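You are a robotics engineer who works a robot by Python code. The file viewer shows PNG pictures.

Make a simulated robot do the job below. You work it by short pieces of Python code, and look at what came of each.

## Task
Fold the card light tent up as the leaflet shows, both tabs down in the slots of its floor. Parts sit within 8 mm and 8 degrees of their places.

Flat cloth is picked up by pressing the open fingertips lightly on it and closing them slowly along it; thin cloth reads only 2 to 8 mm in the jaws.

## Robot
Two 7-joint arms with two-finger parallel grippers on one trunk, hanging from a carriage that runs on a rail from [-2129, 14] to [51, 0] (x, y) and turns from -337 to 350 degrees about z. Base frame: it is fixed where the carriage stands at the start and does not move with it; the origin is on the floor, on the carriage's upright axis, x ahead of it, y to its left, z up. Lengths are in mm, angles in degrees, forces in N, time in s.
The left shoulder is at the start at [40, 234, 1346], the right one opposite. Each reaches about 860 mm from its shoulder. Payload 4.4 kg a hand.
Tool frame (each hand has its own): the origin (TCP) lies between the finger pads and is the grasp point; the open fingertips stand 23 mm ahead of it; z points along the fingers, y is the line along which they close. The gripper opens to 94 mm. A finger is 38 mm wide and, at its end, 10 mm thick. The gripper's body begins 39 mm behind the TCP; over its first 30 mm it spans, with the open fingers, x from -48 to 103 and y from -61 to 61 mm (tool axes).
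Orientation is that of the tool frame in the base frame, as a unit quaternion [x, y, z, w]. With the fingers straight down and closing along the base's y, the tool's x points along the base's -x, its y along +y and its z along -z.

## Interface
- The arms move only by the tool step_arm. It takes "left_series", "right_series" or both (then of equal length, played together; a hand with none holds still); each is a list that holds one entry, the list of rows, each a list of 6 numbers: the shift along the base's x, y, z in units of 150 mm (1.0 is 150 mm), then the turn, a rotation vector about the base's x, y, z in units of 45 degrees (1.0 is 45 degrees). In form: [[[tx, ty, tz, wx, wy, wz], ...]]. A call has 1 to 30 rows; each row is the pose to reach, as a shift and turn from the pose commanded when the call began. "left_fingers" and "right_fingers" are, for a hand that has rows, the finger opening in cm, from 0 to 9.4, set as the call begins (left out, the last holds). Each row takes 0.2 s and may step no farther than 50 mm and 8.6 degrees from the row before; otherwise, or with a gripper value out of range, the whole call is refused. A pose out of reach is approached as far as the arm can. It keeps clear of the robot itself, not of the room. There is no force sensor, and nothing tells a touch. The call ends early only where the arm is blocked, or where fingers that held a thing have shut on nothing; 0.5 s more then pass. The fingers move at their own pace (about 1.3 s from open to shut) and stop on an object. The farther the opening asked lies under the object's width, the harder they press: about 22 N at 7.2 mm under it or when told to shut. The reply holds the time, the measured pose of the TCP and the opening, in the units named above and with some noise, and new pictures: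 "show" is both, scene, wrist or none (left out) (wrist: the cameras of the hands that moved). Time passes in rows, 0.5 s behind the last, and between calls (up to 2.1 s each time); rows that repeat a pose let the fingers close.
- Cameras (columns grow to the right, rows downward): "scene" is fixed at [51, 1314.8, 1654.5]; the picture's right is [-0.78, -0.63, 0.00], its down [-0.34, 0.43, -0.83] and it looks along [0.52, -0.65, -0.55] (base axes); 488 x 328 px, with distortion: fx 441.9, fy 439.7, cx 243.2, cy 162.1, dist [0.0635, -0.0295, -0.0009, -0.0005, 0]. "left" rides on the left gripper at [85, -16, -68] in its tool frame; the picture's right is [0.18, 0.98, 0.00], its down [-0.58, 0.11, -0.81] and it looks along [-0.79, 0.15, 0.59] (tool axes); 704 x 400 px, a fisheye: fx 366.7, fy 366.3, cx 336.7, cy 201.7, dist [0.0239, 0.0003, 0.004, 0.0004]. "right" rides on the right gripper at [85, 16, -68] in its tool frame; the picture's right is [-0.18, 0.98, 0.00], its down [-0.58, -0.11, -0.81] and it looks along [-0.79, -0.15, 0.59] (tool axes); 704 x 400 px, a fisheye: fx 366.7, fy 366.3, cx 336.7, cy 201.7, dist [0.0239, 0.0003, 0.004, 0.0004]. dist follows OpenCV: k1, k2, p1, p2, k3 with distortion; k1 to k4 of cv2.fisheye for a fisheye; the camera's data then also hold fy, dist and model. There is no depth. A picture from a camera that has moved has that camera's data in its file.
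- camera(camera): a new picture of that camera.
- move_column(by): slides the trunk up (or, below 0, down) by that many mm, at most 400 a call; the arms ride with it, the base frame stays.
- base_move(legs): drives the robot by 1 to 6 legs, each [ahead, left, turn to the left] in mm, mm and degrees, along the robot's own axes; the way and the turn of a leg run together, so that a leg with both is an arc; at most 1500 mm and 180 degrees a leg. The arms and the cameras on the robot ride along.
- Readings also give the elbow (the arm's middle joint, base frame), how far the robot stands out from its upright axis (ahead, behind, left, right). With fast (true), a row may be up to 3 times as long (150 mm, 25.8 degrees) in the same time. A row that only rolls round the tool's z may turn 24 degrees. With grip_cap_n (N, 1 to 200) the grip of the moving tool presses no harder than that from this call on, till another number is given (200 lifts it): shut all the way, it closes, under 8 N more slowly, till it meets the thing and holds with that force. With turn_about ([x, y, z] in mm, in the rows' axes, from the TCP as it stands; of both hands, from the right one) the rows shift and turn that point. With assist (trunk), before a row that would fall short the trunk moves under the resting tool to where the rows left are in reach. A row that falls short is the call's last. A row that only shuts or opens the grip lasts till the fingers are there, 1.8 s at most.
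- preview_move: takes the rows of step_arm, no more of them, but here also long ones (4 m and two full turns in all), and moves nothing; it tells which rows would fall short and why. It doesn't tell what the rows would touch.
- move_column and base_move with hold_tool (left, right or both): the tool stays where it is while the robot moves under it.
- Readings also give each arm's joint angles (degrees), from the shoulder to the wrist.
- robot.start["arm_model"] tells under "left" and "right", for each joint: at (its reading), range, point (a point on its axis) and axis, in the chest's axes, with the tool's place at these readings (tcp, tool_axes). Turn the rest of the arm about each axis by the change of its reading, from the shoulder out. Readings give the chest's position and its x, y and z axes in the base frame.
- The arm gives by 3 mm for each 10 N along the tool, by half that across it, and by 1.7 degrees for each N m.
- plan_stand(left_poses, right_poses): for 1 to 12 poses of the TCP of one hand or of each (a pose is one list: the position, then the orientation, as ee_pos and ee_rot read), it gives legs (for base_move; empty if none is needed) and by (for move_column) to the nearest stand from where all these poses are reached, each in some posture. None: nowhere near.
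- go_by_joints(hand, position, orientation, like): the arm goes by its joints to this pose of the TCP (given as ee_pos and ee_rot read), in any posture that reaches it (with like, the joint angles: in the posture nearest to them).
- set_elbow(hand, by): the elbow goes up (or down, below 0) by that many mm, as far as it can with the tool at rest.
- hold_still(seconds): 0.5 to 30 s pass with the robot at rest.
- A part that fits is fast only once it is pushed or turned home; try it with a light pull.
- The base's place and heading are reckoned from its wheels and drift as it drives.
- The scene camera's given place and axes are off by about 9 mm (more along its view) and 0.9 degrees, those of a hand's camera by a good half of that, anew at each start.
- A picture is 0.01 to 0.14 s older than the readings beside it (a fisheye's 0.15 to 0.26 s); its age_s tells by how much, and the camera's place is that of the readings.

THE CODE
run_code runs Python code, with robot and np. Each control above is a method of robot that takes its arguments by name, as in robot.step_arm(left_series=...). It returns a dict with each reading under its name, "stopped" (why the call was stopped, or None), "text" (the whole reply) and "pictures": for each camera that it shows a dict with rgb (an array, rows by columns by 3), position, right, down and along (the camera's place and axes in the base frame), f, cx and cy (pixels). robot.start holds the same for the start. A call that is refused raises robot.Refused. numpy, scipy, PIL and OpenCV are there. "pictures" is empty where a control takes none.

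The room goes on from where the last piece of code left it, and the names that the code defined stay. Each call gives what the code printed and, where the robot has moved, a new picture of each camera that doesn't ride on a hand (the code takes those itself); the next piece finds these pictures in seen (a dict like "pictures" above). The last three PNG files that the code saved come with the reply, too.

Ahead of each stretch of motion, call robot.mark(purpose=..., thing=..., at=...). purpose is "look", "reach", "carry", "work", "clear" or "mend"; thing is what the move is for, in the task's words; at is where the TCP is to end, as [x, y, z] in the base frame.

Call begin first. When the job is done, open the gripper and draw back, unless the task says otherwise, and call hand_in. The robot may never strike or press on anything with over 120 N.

Request:
begin()

```text
The code runs in /workdir/runs/start0.
clock: 0.0
left_ee_pos: [399.4, 320.3, 1084.9]
left_ee_rot: [0.0, 1.0, 0.0, 0.001]
left_finger_gap: 94.0
left_joint angles: [27.5, 55.2, -30.3, 124.6, 65.2, -108.3, 47.8]
left_elbow: [167.9, 532.8, 1157.8]
right_ee_pos: [541.8, -98.8, 1089.0]
right_ee_rot: [0.0, 1.0, 0.0, 0.0]
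right_finger_gap: 93.9
right_joint angles: [50.6, 17.0, -46.8, 93.1, 49.7, -115.2, 51.8]
right_elbow: [335.0, -321.3, 1132.8]
trunk travel left (down, up): [-483.0, 287.0]
robot x, y, heading: [-1.1, -0.6, 0.2]
stands out: [596.0, 94.0, 617.0, 401.0]
chest position: [-0.8, 0.3, 1345.6]
chest axes: [[1.0, 0.0, 0.0], [0.0, 1.0, 0.0], [0.0, 0.0, 1.0]]
at 0 s; pictures: scene
```

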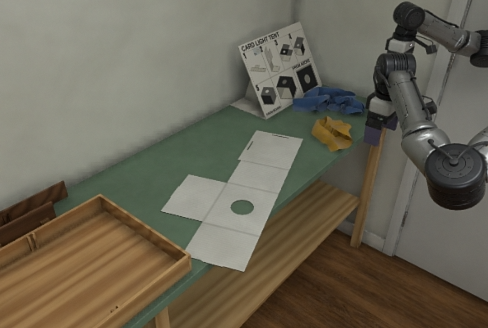

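```python
from PIL import Image
import cv2, json
print(robot.start.keys())
print(robot.start['text'])
print(robot.start['arm_model'])
P={}
for c in ['scene','left','right']:
    r=robot.camera(camera=c)
    p=r['pictures'][c]; P[c]=p
    print(c,{k:v for k,v in p.items() if k!='rgb'})
    im=Image.fromarray(p['rgb']); s=3 if c=='scene' else 2
    im.resize((im.width*s,im.height*s),Image.LANCZOS).save(c+'.png')
```

```text
dict_keys(['stopped', 'text', 'clock', 'left_ee_pos', 'left_ee_rot', 'left_finger_gap', 'left_joint angles', 'left_elbow', 'right_ee_pos', 'right_ee_rot', 'right_finger_gap', 'right_joint angles', 'right_elbow', 'trunk travel left (down, up)', 'robot x, y, heading', 'stands out', 'chest position', 'chest axes', 'pictures', 'arm_model'])
clock: 0.0
left_ee_pos: [399.4, 320.3, 1084.9]
left_ee_rot: [0.0, 1.0, 0.0, 0.001]
left_finger_gap: 94.0
left_joint angles: [27.5, 55.2, -30.3, 124.6, 65.2, -108.3, 47.8]
left_elbow: [167.9, 532.8, 1157.8]
right_ee_pos: [541.8, -98.8, 1089.0]
right_ee_rot: [0.0, 1.0, 0.0, 0.0]
right_finger_gap: 93.9
right_joint angles: [50.6, 17.0, -46.8, 93.1, 49.7, -115.2, 51.8]
right_elbow: [335.0, -321.3, 1132.8]
trunk travel left (down, up): [-483.0, 287.0]
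robot x, y, heading: [-1.1, -0.6, 0.2]
stands out: [596.0, 94.0, 617.0, 401.0]
chest position: [-0.8, 0.3, 1345.6]
chest axes: [[1.0, 0.0, 0.0], [0.0, 1.0, 0.0], [0.0, 0.0, 1.0]]
{'left': {'at': [27.51, 55.17, -30.25, 124.58, 65.17, -108.31, 47.79], 'range': [[-66.0, 170.0], [-23.0, 147.0], [-147.0, 147.0], [2.0, 144.0], [-164.0, 164.0], [-115.0, 115.0], [-172.0, 172.0]], 'point': [[40.0, 161.4, 0.0], [40.0, 234.4, 0.0], [69.6, 326.6, -56.9], [168.7, 532.8, -188.7], [259.0, 475.6, -168.4], [400.3, 320.0, -98.9], [400.3, 320.0, -153.9]], 'axis': [[0.0, -1.0, 0.0], [0.8869, 0.0, 0.4619], [-0.2638, -0.8209, 0.5065], [-0.1193, -0.4933, -0.8616], [-0.6383, 0.7028, -0.314], [-0.7403, -0.6723, 0.0001], [0.0003, -0.0001, 1.0]], 'slides': [False, False, False, False, False, False, False], 'tcp': [400.2, 320.1, -260.9], 'tool_axes': [[-1.0, -0.0006, 0.0003], [-0.0006, 1.0, 0.0001], [-0.0003, 0.0001, -1.0]]}, 'right': {'at': [50.61, 17.03, -46.8, 93.06, 49.69, -115.17, 51.83], 'range': [[-66.0, 170.0], [-23.0, 147.0], [-147.0, 147.0], [2.0, 144.0], [-164.0, 164.0], [-115.0, 115.0], [-172.0, 172.0]], 'point': [[40.0, -161.4, 0.0], [40.0, -234.3, 0.0], [123.0, -267.3, -68.2], [335.5, -322.3, -214.9], [417.8, -256.1, -188.9], [541.6, -98.6, -94.8], [541.6, -98.6, -149.8]], 'axis': [[0.0, -1.0, 0.0], [-0.6347, 0.0, -0.7728], [0.7389, -0.2929, -0.6068], [0.3077, -0.6545, 0.6906], [0.5592, 0.7116, 0.4253], [0.7861, -0.6181, 0.0006], [0.0005, -0.0003, -1.0]], 'slides': [False, False, False, False, False, False, False], 'tcp': [541.6, -98.7, -256.8], 'tool_axes': [[-1.0, 0.0002, -0.0005], [0.0002, 1.0, -0.0003], [0.0005, -0.0003, -1.0]]}}
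scene {'position': array([  51. , 1314.8, 1654.5]), 'right': array([-0.7803, -0.6254,  0.    ]), 'down': array([-0.3445,  0.4298, -0.8346]), 'along': array([ 0.522 , -0.6513, -0.5508]), 'f': 441.9, 'cx': 243.2, 'cy': 162.1, 'fy': 439.7, 'dist': array([ 0.0635, -0.0295, -0.0009, -0.0005,  0.    ]), 'model': 'radial', 'age_s': 0.133}
left {'position': array([ 315.4,  303. , 1153.7]), 'right': array([-1.841e-01,  9.829e-01, -5.000e-04]), 'down': array([0.5814, 0.1094, 0.8062]), 'along': array([ 0.7925,  0.1481, -0.5917]), 'f': 366.7, 'cx': 336.7, 'cy': 201.7, 'fy': 366.3, 'dist': array([0.0239, 0.0003, 0.004 , 0.0004]), 'model': 'fisheye', 'age_s': 0.211}
right {'position': array([ 456.1,  -83.4, 1158.3]), 'right': array([1.845e-01, 9.829e-01, 1.000e-04]), 'down': array([ 0.5802, -0.1089,  0.8071]), 'along': array([ 0.7933, -0.1489, -0.5904]), 'f': 366.7, 'cx': 336.7, 'cy': 201.7, 'fy': 366.3, 'dist': array([0.0239, 0.0003, 0.004 , 0.0004]), 'model': 'fisheye', 'age_s': 0.231}
at 0 s; pictures: scene.png, left.png, right.png
```

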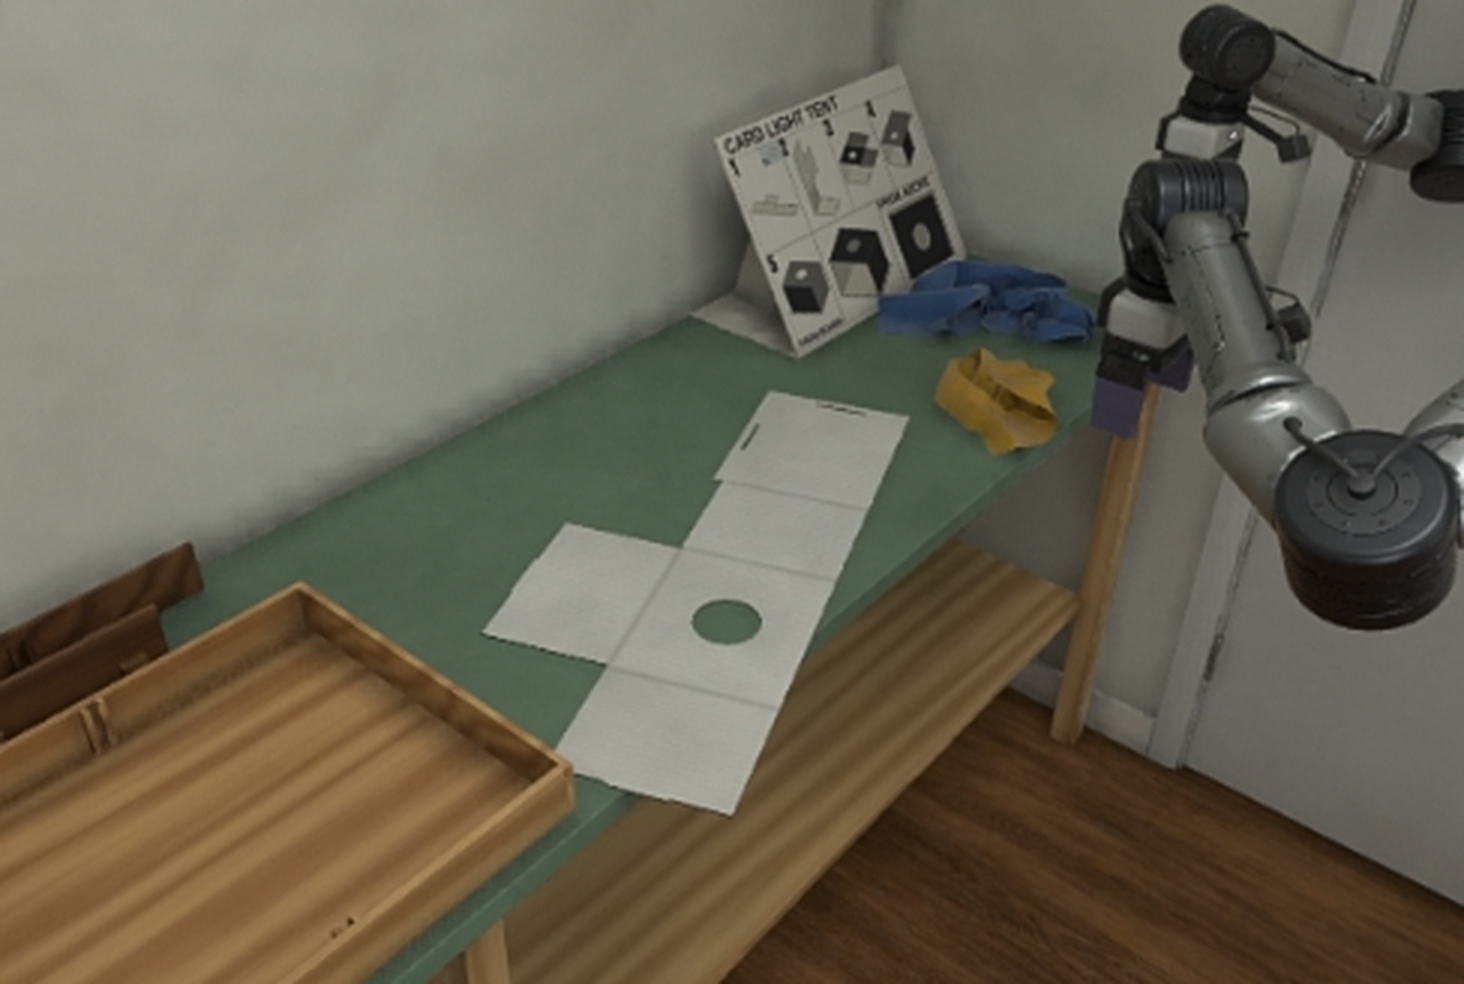

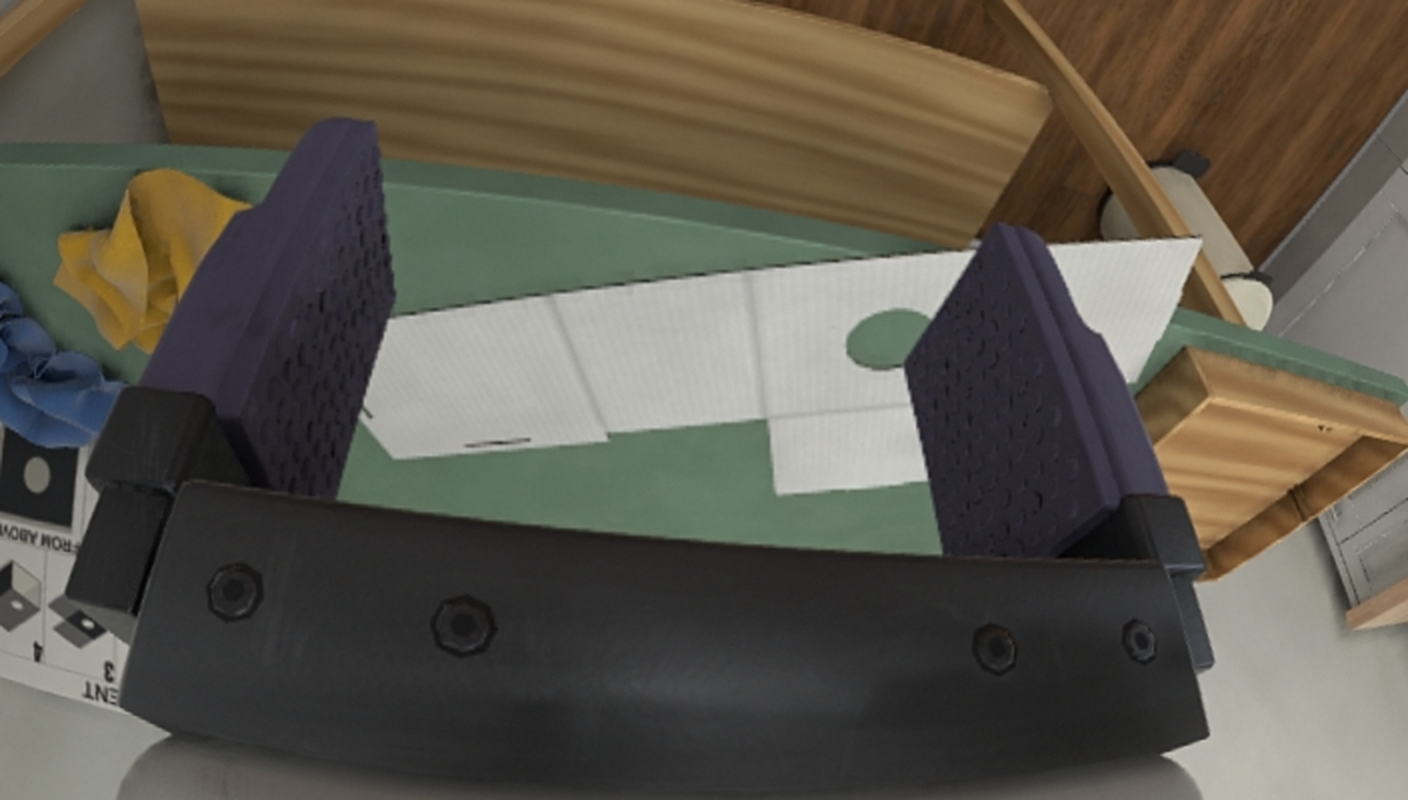

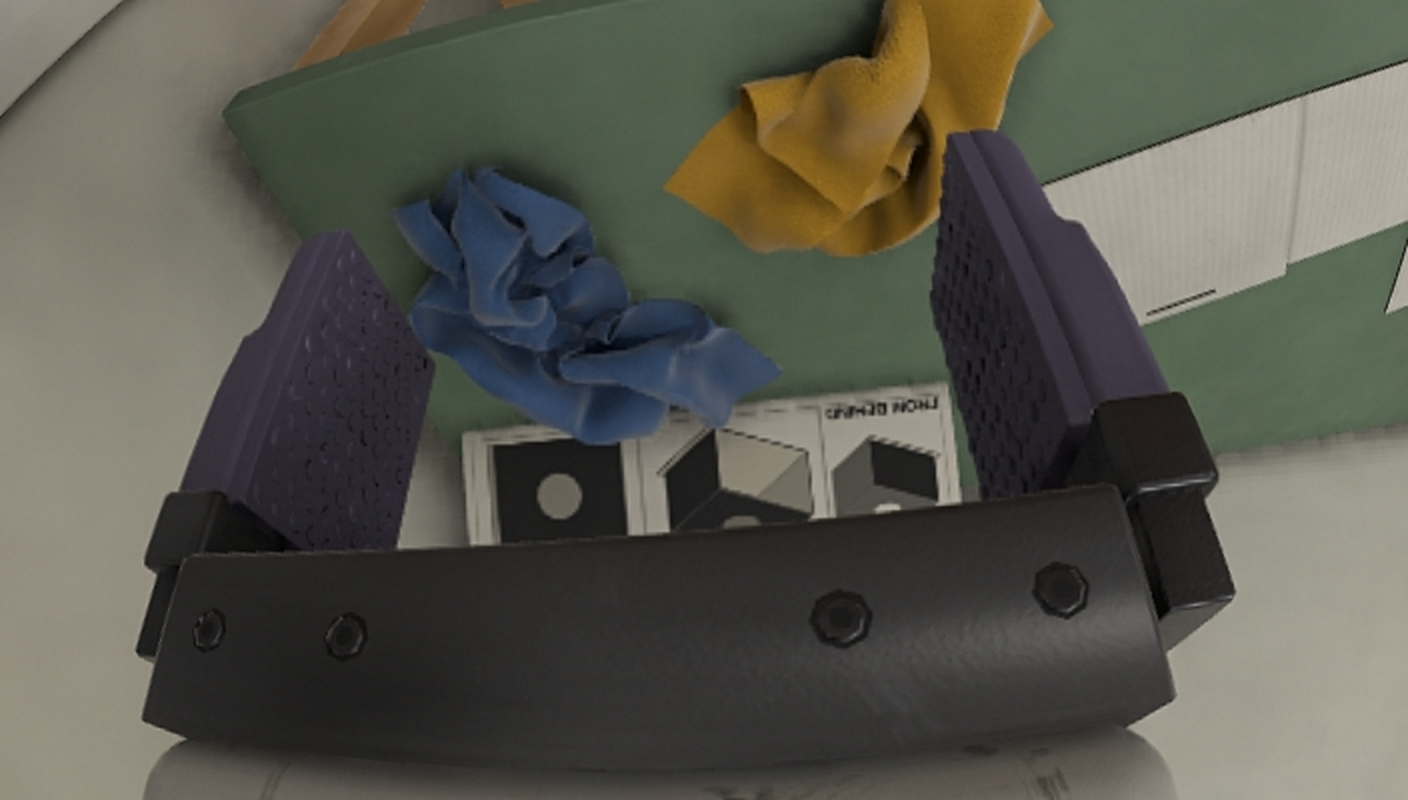

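```python
from scipy.spatial.transform import Rotation as Rot
def Kmat(p): return np.array([[p['f'],0,p['cx']],[0,p['fy'],p['cy']],[0,0,1.]])
def Rcam(p): return np.array([p['right'],p['down'],p['along']],float)
def ray(p,uv):
    uv=np.array(uv,float).reshape(-1,1,2)
    if p['model']=='fisheye':
        x=(uv[:,0,0]-p['cx'])/p['f']; y=(uv[:,0,1]-p['cy'])/p['fy']
        td=np.hypot(x,y); t=td.copy(); k=p['dist']
        for i in range(20):
            t=t-(t*(1+k[0]*t**2+k[1]*t**4+k[2]*t**6+k[3]*t**8)-td)/(1+3*k[0]*t**2+5*k[1]*t**4+7*k[2]*t**6+9*k[3]*t**8)
        s=np.sin(t)/np.maximum(td,1e-9)
        d=np.c_[x*s,y*s,np.cos(t)]
    else:
        n=cv2.undistortPoints(uv,Kmat(p),np.array(p['dist'],float)).reshape(-1,2)
        d=np.c_[n,np.ones(len(n))]; d/=np.linalg.norm(d,axis=1)[:,None]
    return d@Rcam(p)
def proj(p,X):
    X=np.array(X,float).reshape(-1,3); c=(X-p['position'])@Rcam(p).T
    if p['model']=='fisheye':
        r=np.hypot(c[:,0],c[:,1]); t=np.arctan2(r,c[:,2]); k=p['dist']
        td=t*(1+k[0]*t**2+k[1]*t**4+k[2]*t**6+k[3]*t**8)
        return np.c_[p['cx']+p['f']*td*c[:,0]/np.maximum(r,1e-9),p['cy']+p['fy']*td*c[:,1]/np.maximum(r,1e-9)]
    return cv2.projectPoints(c,np.zeros(3),np.zeros(3),Kmat(p),np.array(p['dist'],float))[0].reshape(-1,2)
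def onz(p,uv,z):
    d=ray(p,uv); t=(z-p['position'][2])/d[:,2]
    return p['position']+d*t[:,None]
def tri(obs):
    A=np.zeros((3,3));b=np.zeros(3)
    for p,uv in obs:
        d=ray(p,uv)[0]; M=np.eye(3)-np.outer(d,d); A+=M; b+=M@p['position']
    X=np.linalg.solve(A,b)
    return X,[np.round(proj(p,X)[0]-uv,1) for p,uv in obs]
def avg(c,n=8):
    ims=[]
    for i in range(n):
        p=robot.camera(camera=c)['pictures'][c]; ims.append(p['rgb'].astype(float))
    q=dict(p); q['rgb']=np.clip(np.mean(ims,0)+.5,0,255).astype(np.uint8); return q
def crop(p,box,s,name,rot=0,gain=1.0,grid=0):
    a=p['rgb'] if isinstance(p,dict) else p
    a=np.clip(a.astype(float)*gain,0,255).astype(np.uint8)
    im=Image.fromarray(a).crop(box); im=im.resize((int(im.width*s),int(im.height*s)),Image.BICUBIC)
    if grid:
        from PIL import ImageDraw
        d=ImageDraw.Draw(im)
        for u in range((box[0]//grid+1)*grid,box[2],grid):
            x=(u-box[0]+.5)*s; d.line([x,0,x,8],fill='red'); d.text((x+2,8),str(u),fill='red')
            for v in range((box[1]//grid+1)*grid,box[3],grid):
                y=(v-box[1]+.5)*s; d.ellipse([x-1,y-1,x+1,y+1],fill='red')
        for v in range((box[1]//grid+1)*grid,box[3],grid):
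            y=(v-box[1]+.5)*s; d.line([0,y,8,y],fill='red'); d.text((10,y-4),str(v),fill='red')
    if rot: im=im.rotate(rot,expand=True)
    im.save(name)
S0=avg('scene',16); L0=avg('left',6); R0=avg('right',6)
crop(S0,(230,15,330,125),11,'a.png',gain=1.4)
crop(S0,(150,120,315,280),7,'b.png',gain=1.2,grid=10)
crop(R0,(220,180,490,280),5,'c.png',rot=180,gain=1.5)
print(robot.camera(camera='scene')['text'])
```

```text
taken
at 0 s; pictures: a.png, b.png, c.png
```

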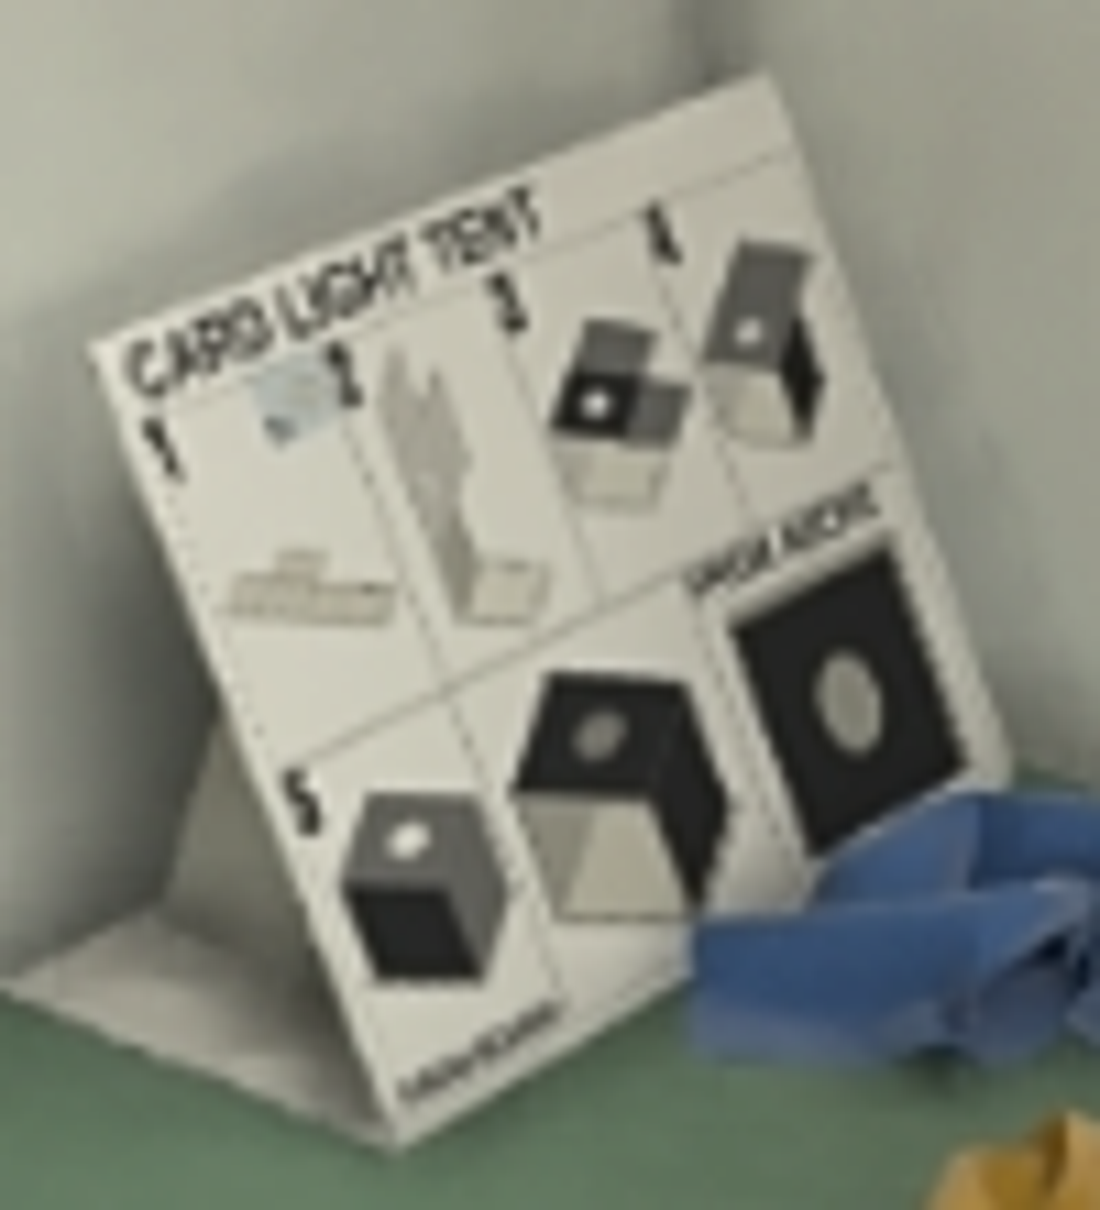

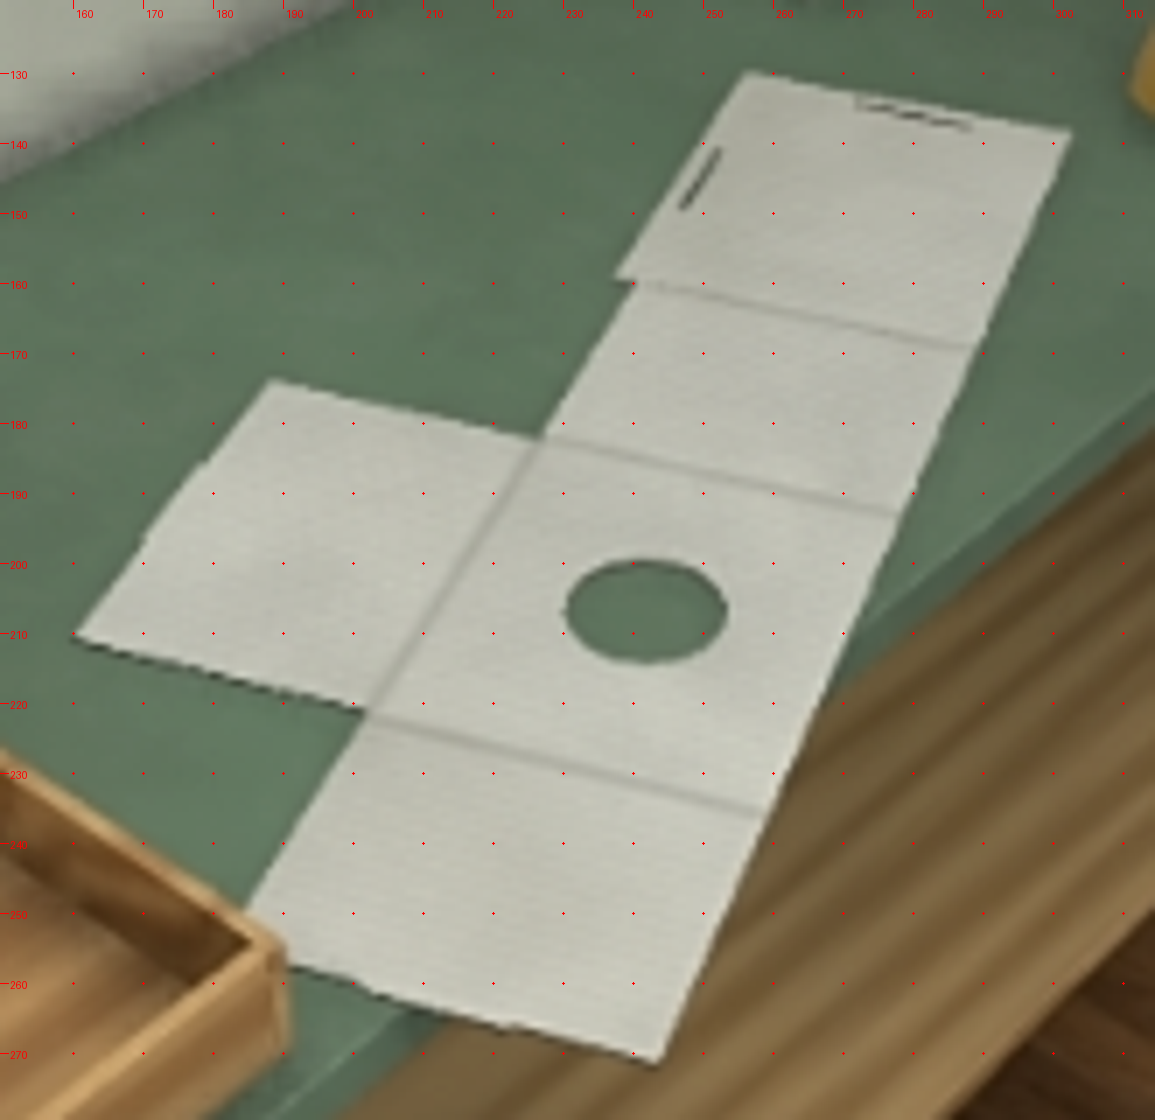

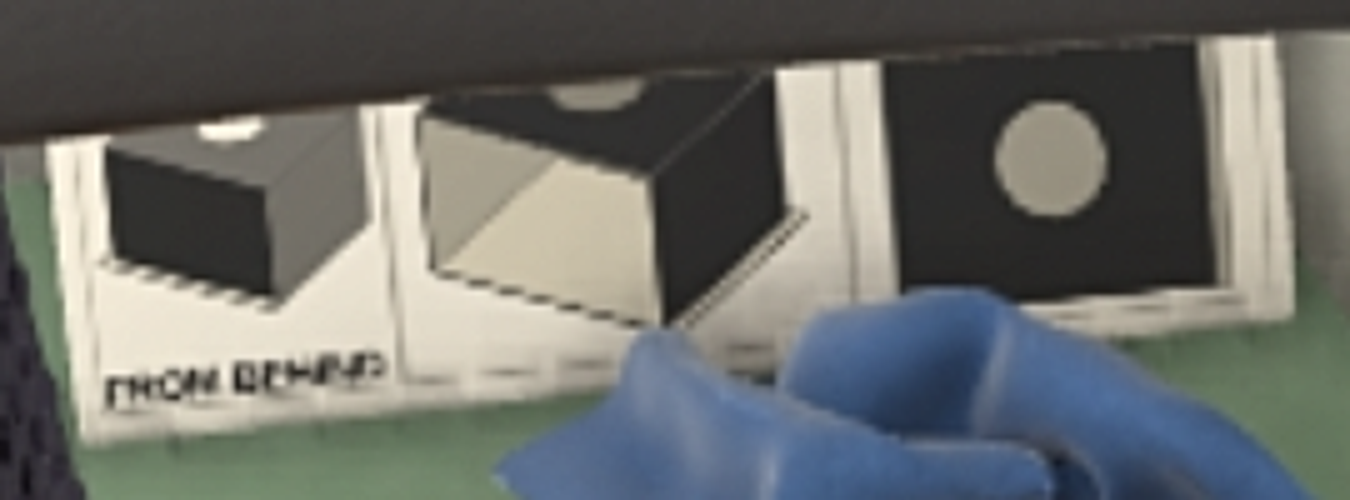

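```python
crop(L0,(170,110,400,260),6,'a.png',gain=1.2,grid=10)
crop(L0,(380,100,620,260),6,'b.png',gain=1.2,grid=10)
crop(R0,(500,10,704,180),6,'c.png',gain=1.3,grid=10)
```

```text
at 0 s; pictures: a.png, b.png, c.png
```

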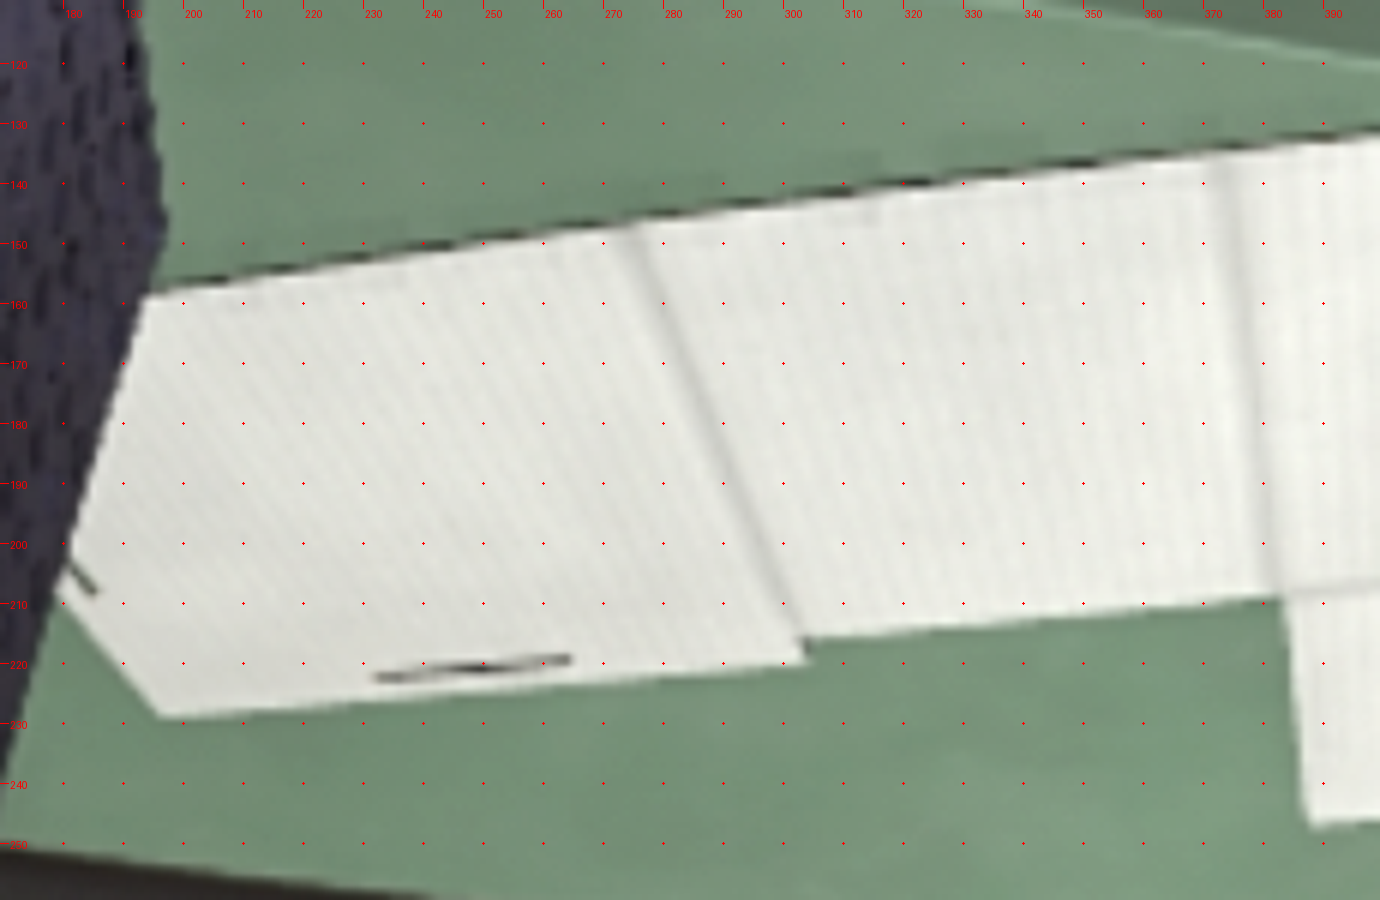

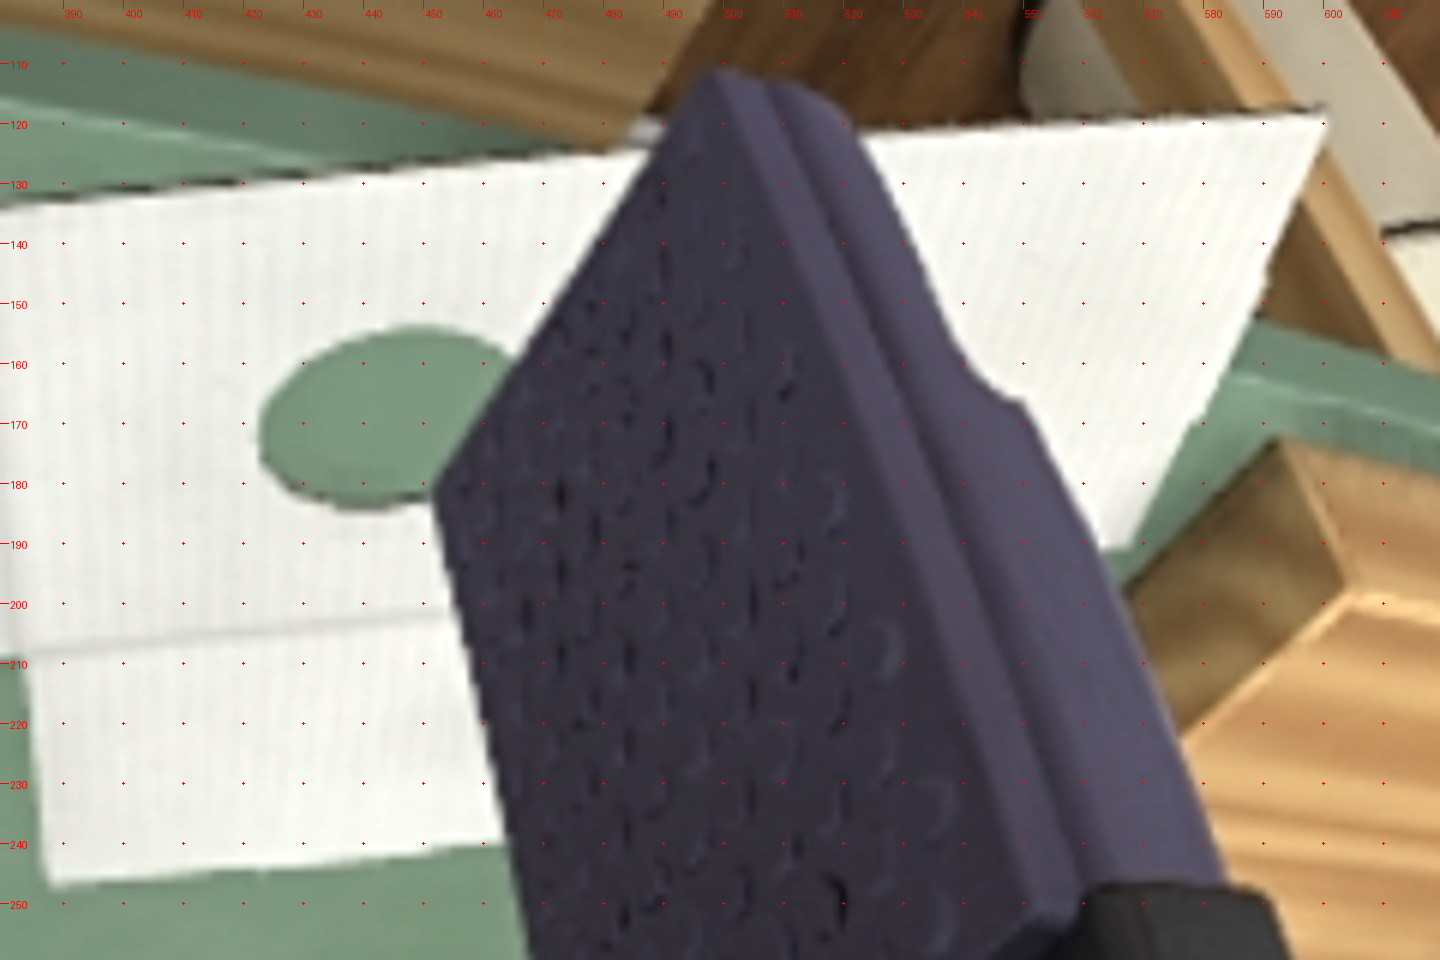

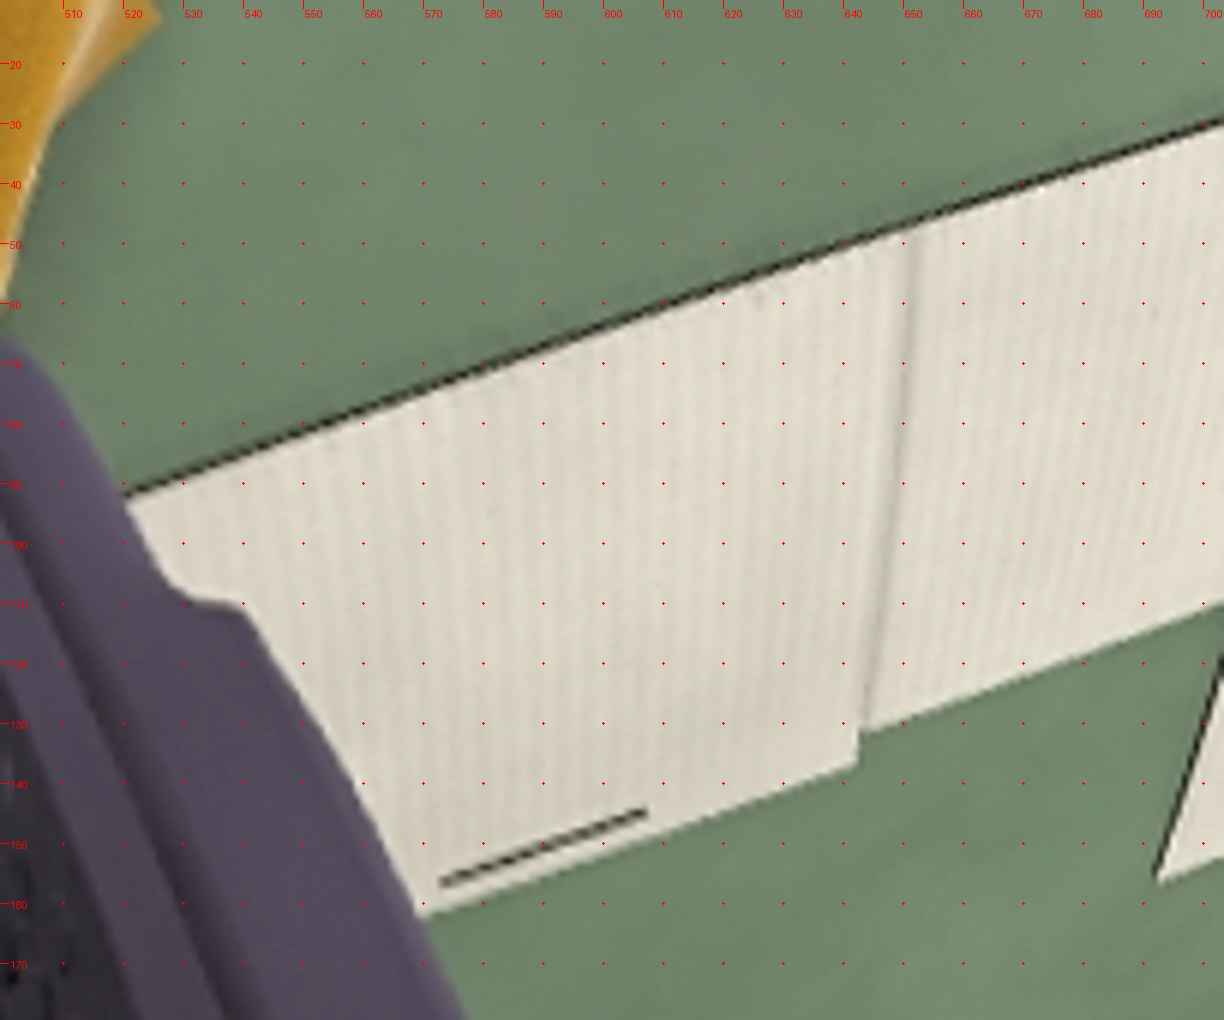

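```python
np.set_printoptions(precision=1,suppress=True,linewidth=160)
obs={
'floor_back_end':{'S':(255.9,129.6),'L':(196,229.3)},
'floor_front_end':{'S':(302.8,138.4)},
'floor_back_h1':{'S':(237.2,159.2),'L':(304.6,220.2),'R':(642.3,136.8)},
'h1_back':{'S':(240.2,160),'L':(302.6,216),'R':(643.5,131.5)},
'h1_front':{'S':(288.6,169.3),'L':(274.3,147.2),'R':(651.9,46.9)},
'h2_front':{'S':(278,193.1),'L':(373.6,134.8)},
'h2_back':{'S':(226.6,182.2),'L':(381.8,208.7)},
'h3_front':{'S':(258.8,235.8)},
'h3_back':{'S':(202,221.5)},
'end_front':{'S':(243.4,271.3),'L':(601.2,118.2)},
'end_back':{'L':(567.6,190.8)},
'flap_h2':{'S':(188,173.6),'L':(387.7,247.4),'R':(692.3,156.8)},
'flap_h3':{'S':(160.2,210.4)},
'slotB_a':{'S':(252.3,140.7),'L':(231.8,222.6),'R':(572.8,156.6)},
'slotB_b':{'S':(246.8,149.6),'L':(264.7,219.2),'R':(607.3,144.6)},
'slotE_a':{'S':(271.7,134.2),'L':(185.5,208.5)},
'slotE_b':{'S':(288.2,137.6)},
}
C={'S':S0,'L':L0,'R':R0}
for k,o in obs.items():
    if len(o)>1: print(k,*tri([(C[c],uv) for c,uv in o.items()]))
```

```text
floor_back_end [928.4 139.2 817. ] [array([0.6, 4.2]), array([-3.4,  7.7])]
floor_back_h1 [849.1 341.6 814.9] [array([1.9, 5.1]), array([-2.8,  5.5]), array([0.8, 5.3])]
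h1_back [837.8 337.8 814.3] [array([2.1, 5.1]), array([-2.3,  5.7]), array([0.4, 5.6])]
h1_front [678.7 279.6 815.2] [array([2.2, 4.6]), array([-4.4,  6.7]), array([2.1, 5.5])]
h2_front [633.1 407.1 819.3] [array([2.2, 3.5]), array([-2.6,  9.6])]
h2_back [794.1 463.8 817.3] [array([1.6, 4. ]), array([-2.6,  8. ])]
end_front [521.2 715.5 816.6] [array([3. , 3.3]), array([-2.2,  7.3])]
flap_h2 [915.4 511.3 815.8] [array([2.2, 5.9]), array([-2.5,  5.2]), array([0.7, 5.2])]
slotB_a [883.1 213.6 815.2] [array([1.7, 5.2]), array([-2.6,  5.6]), array([0.5, 5.9])]
slotB_b [861.4 272.8 814.6] [array([1.8, 5.2]), array([-2.7,  5.9]), array([0.6, 5.4])]
slotE_a [860.6 129.5 817. ] [array([0.8, 4.2]), array([-3.5,  8.3])]
at 0 s; pictures: none, as the robot has not moved
```

```python
st=robot.start
def pose(r,h): return np.array(r[h+'_ee_pos'],float),Rot.from_quat(r[h+'_ee_rot']).as_matrix()
for h,p in (('left',L0),('right',R0)):
    t,R=pose(st,h)
    print(h,'cam in tool',R.T@(p['position']-t)); print(np.array2string(Rcam(p)@R,precision=4))
    pts=np.array([[x,y,23] for y in(-47,47) for x in(19,-19)])
    print(proj(p,t+pts@R.T))
def side(ims,name):
    ims=[Image.open(i) for i in ims]
    W=sum(i.width for i in ims);H=max(i.height for i in ims)
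    o=Image.new('RGB',(W,H));x=0
    for i in ims:o.paste(i,(x,0));x+=i.width
    o.save(name)
crop(L0,(130,45,220,190),7,'/tmp/1.jpg',gain=1.8,grid=10);crop(L0,(440,85,545,230),7,'/tmp/2.jpg',gain=1.8,grid=10);side(['/tmp/1.jpg','/tmp/2.jpg'],'a.png')
crop(R0,(130,85,230,230),7,'/tmp/1.jpg',gain=1.8,grid=10);crop(R0,(445,45,540,190),7,'/tmp/2.jpg',gain=1.8,grid=10);side(['/tmp/1.jpg','/tmp/2.jpg'],'b.png')
src=np.float32([[237.5,45.7],[299.3,21],[322.5,86],[265.8,119]]);dst=np.float32([[0,0],[1200,0],[1200,900],[0,900]])
w=cv2.warpPerspective(S0['rgb'],cv2.getPerspectiveTransform(src,dst),(1200,900),flags=cv2.INTER_CUBIC)
crop(w,(0,0,1200,900),1,'c.png',gain=1.5)
```

```text
left cam in tool [ 83.9 -17.3 -69. ]
[[ 0.1841  0.9829  0.0001]
 [-0.583   0.1094 -0.805 ]
 [-0.7913  0.1481  0.5933]]
[[200.5  71.1]
 [208.4 155.6]
 [488.1 115.6]
 [445.2 184.5]]
right cam in tool [ 85.7  15.4 -69.3]
[[-0.1845  0.9829 -0.0001]
 [-0.5802 -0.1089 -0.8071]
 [-0.7933 -0.1489  0.5904]]
[[192.6 116.6]
 [234.4 184.8]
 [478.3  73.7]
 [469.4 156.5]]
at 0 s; pictures: a.png, b.png, c.png
```

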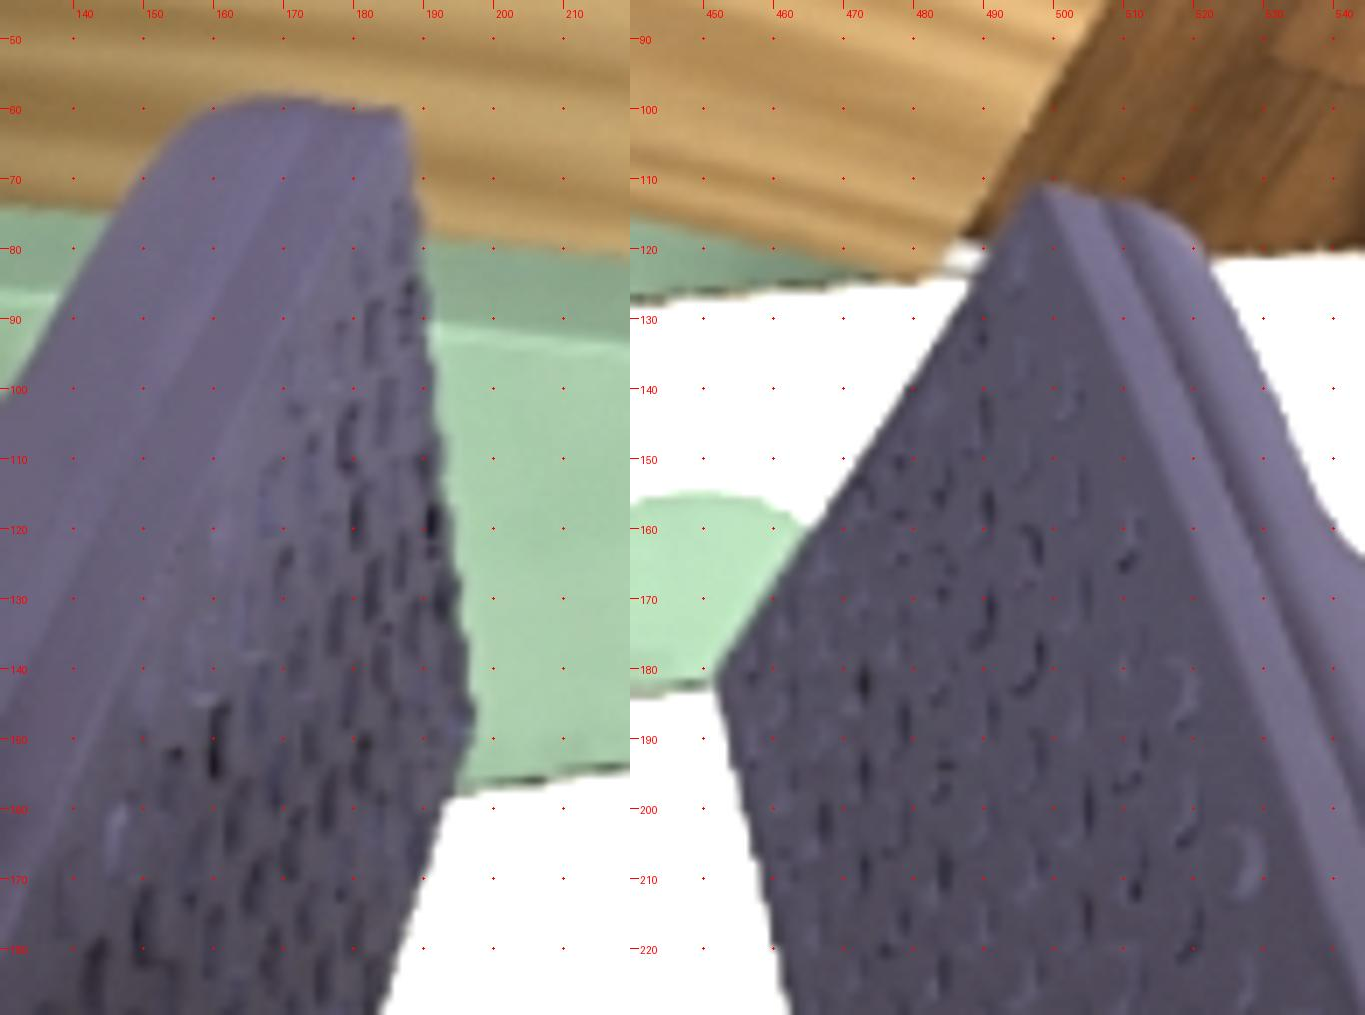

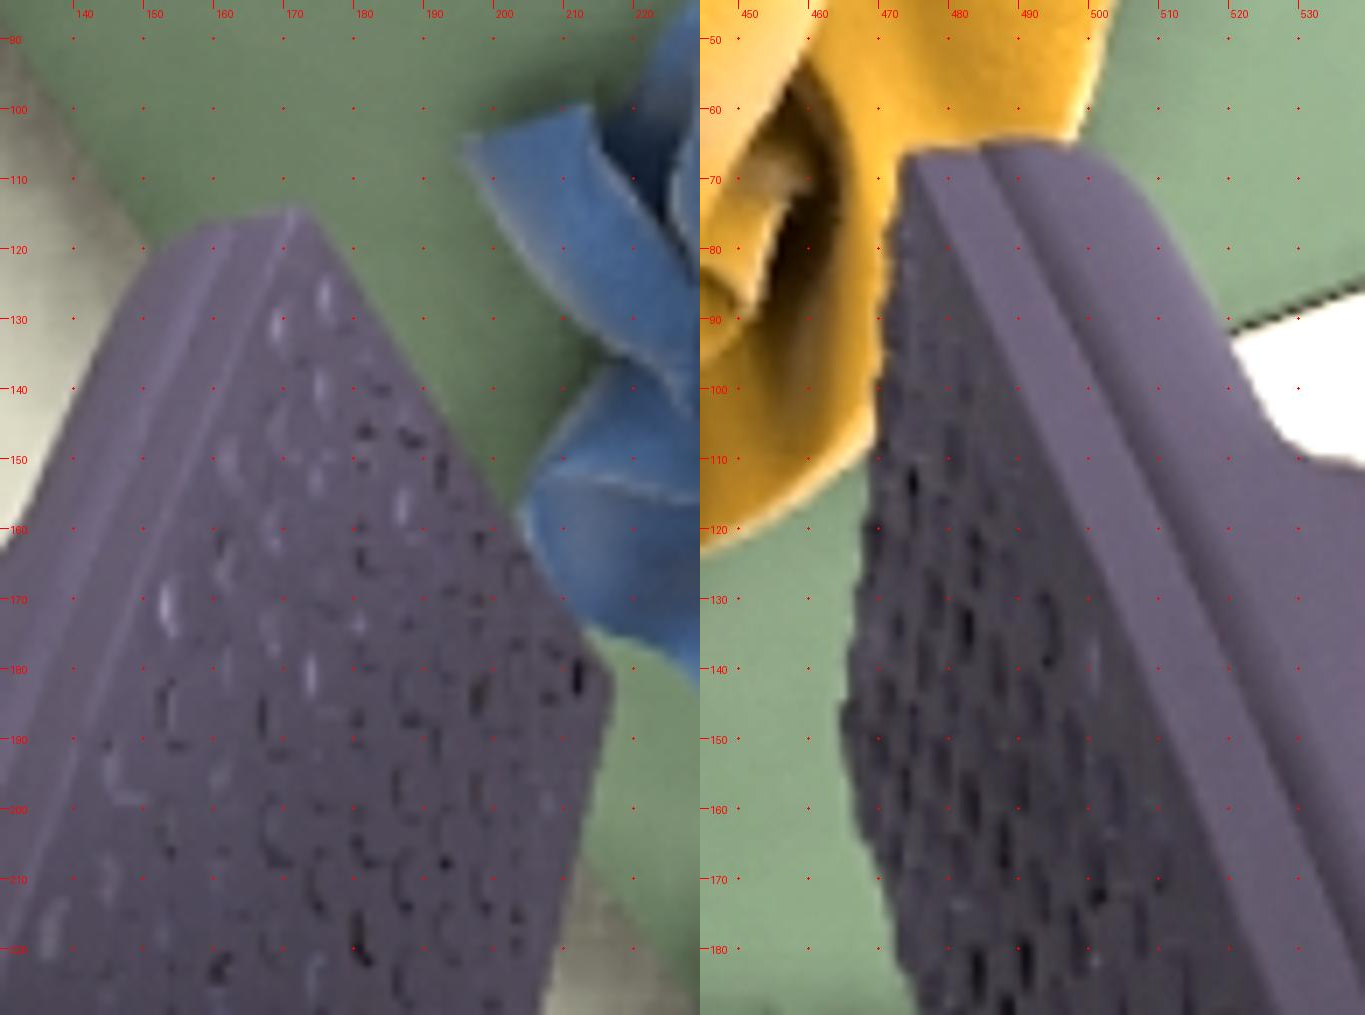

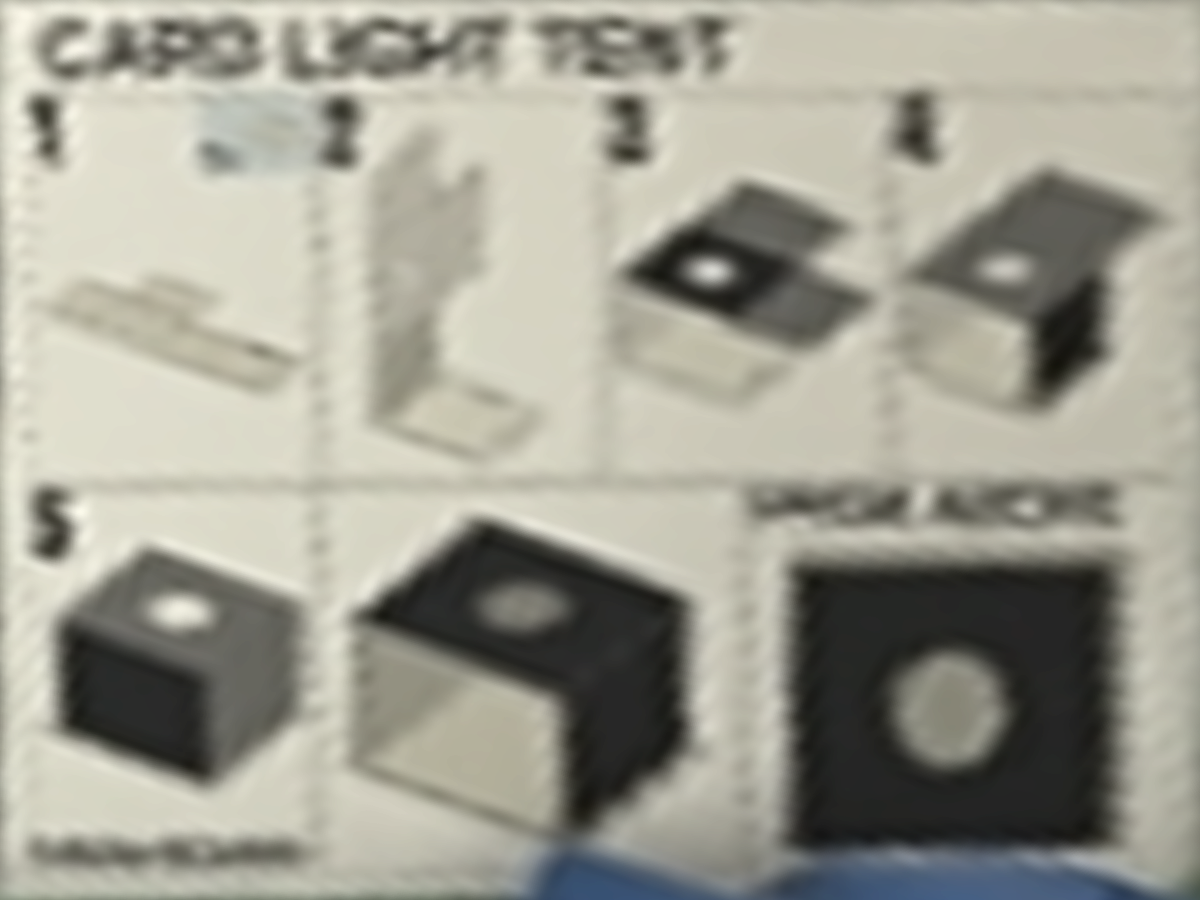

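```python
from scipy.optimize import least_squares
def avg(c,n=8):
    ps=[robot.camera(camera=c)['pictures'][c] for i in range(n)]
    q=dict(ps[0]); q['rgb']=np.clip(np.mean([p['rgb'].astype(float) for p in ps],0)+.5,0,255).astype(np.uint8)
    for k in('position','right','down','along'): q[k]=np.mean([p[k] for p in ps],0)
    U,_,V=np.linalg.svd(Rcam(q)); q['right'],q['down'],q['along']=U@V
    q['sd']=np.std([p['position'] for p in ps],0); q['name']=c
    return q
S0=avg('scene',12); L0=avg('left',12); R0=avg('right',12)
for h,p in (('left',L0),('right',R0)):
    t,R=pose(st,h); print(p['position'],np.round(p['sd'],2).tolist(),R.T@(p['position']-t))
crop(L0,(90,270,260,335),7,'/tmp/1.jpg',gain=3,grid=10);crop(L0,(475,300,590,345),7,'/tmp/2.jpg',gain=3,grid=10);side(['/tmp/1.jpg','/tmp/2.jpg'],'a.png')
crop(R0,(85,295,195,340),7,'/tmp/1.jpg',gain=3,grid=10);crop(R0,(395,270,555,335),7,'/tmp/2.jpg',gain=3,grid=10);side(['/tmp/1.jpg','/tmp/2.jpg'],'b.png')
crop(S0,(345,85,420,160),13,'c.png',gain=1.8,grid=10)
t,R=pose(st,'left')
print(proj(S0,t+np.array([[x,y,23] for y in(-47,47,57) for x in(19,-19)])@R.T))
```

```text
[ 315.4  303.  1153.7] [0.0, 0.0, 0.0] [ 83.9 -17.3 -69. ]
[ 456.1  -83.4 1158.3] [0.0, 0.0, 0.0] [ 85.7  15.4 -69.3]
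[[392.2 137. ]
 [378.6 132.6]
 [376.8 151.7]
 [362.7 146.8]
 [375.1 153.4]
 [361.  148.4]]
at 0 s; pictures: a.png, b.png, c.png
```

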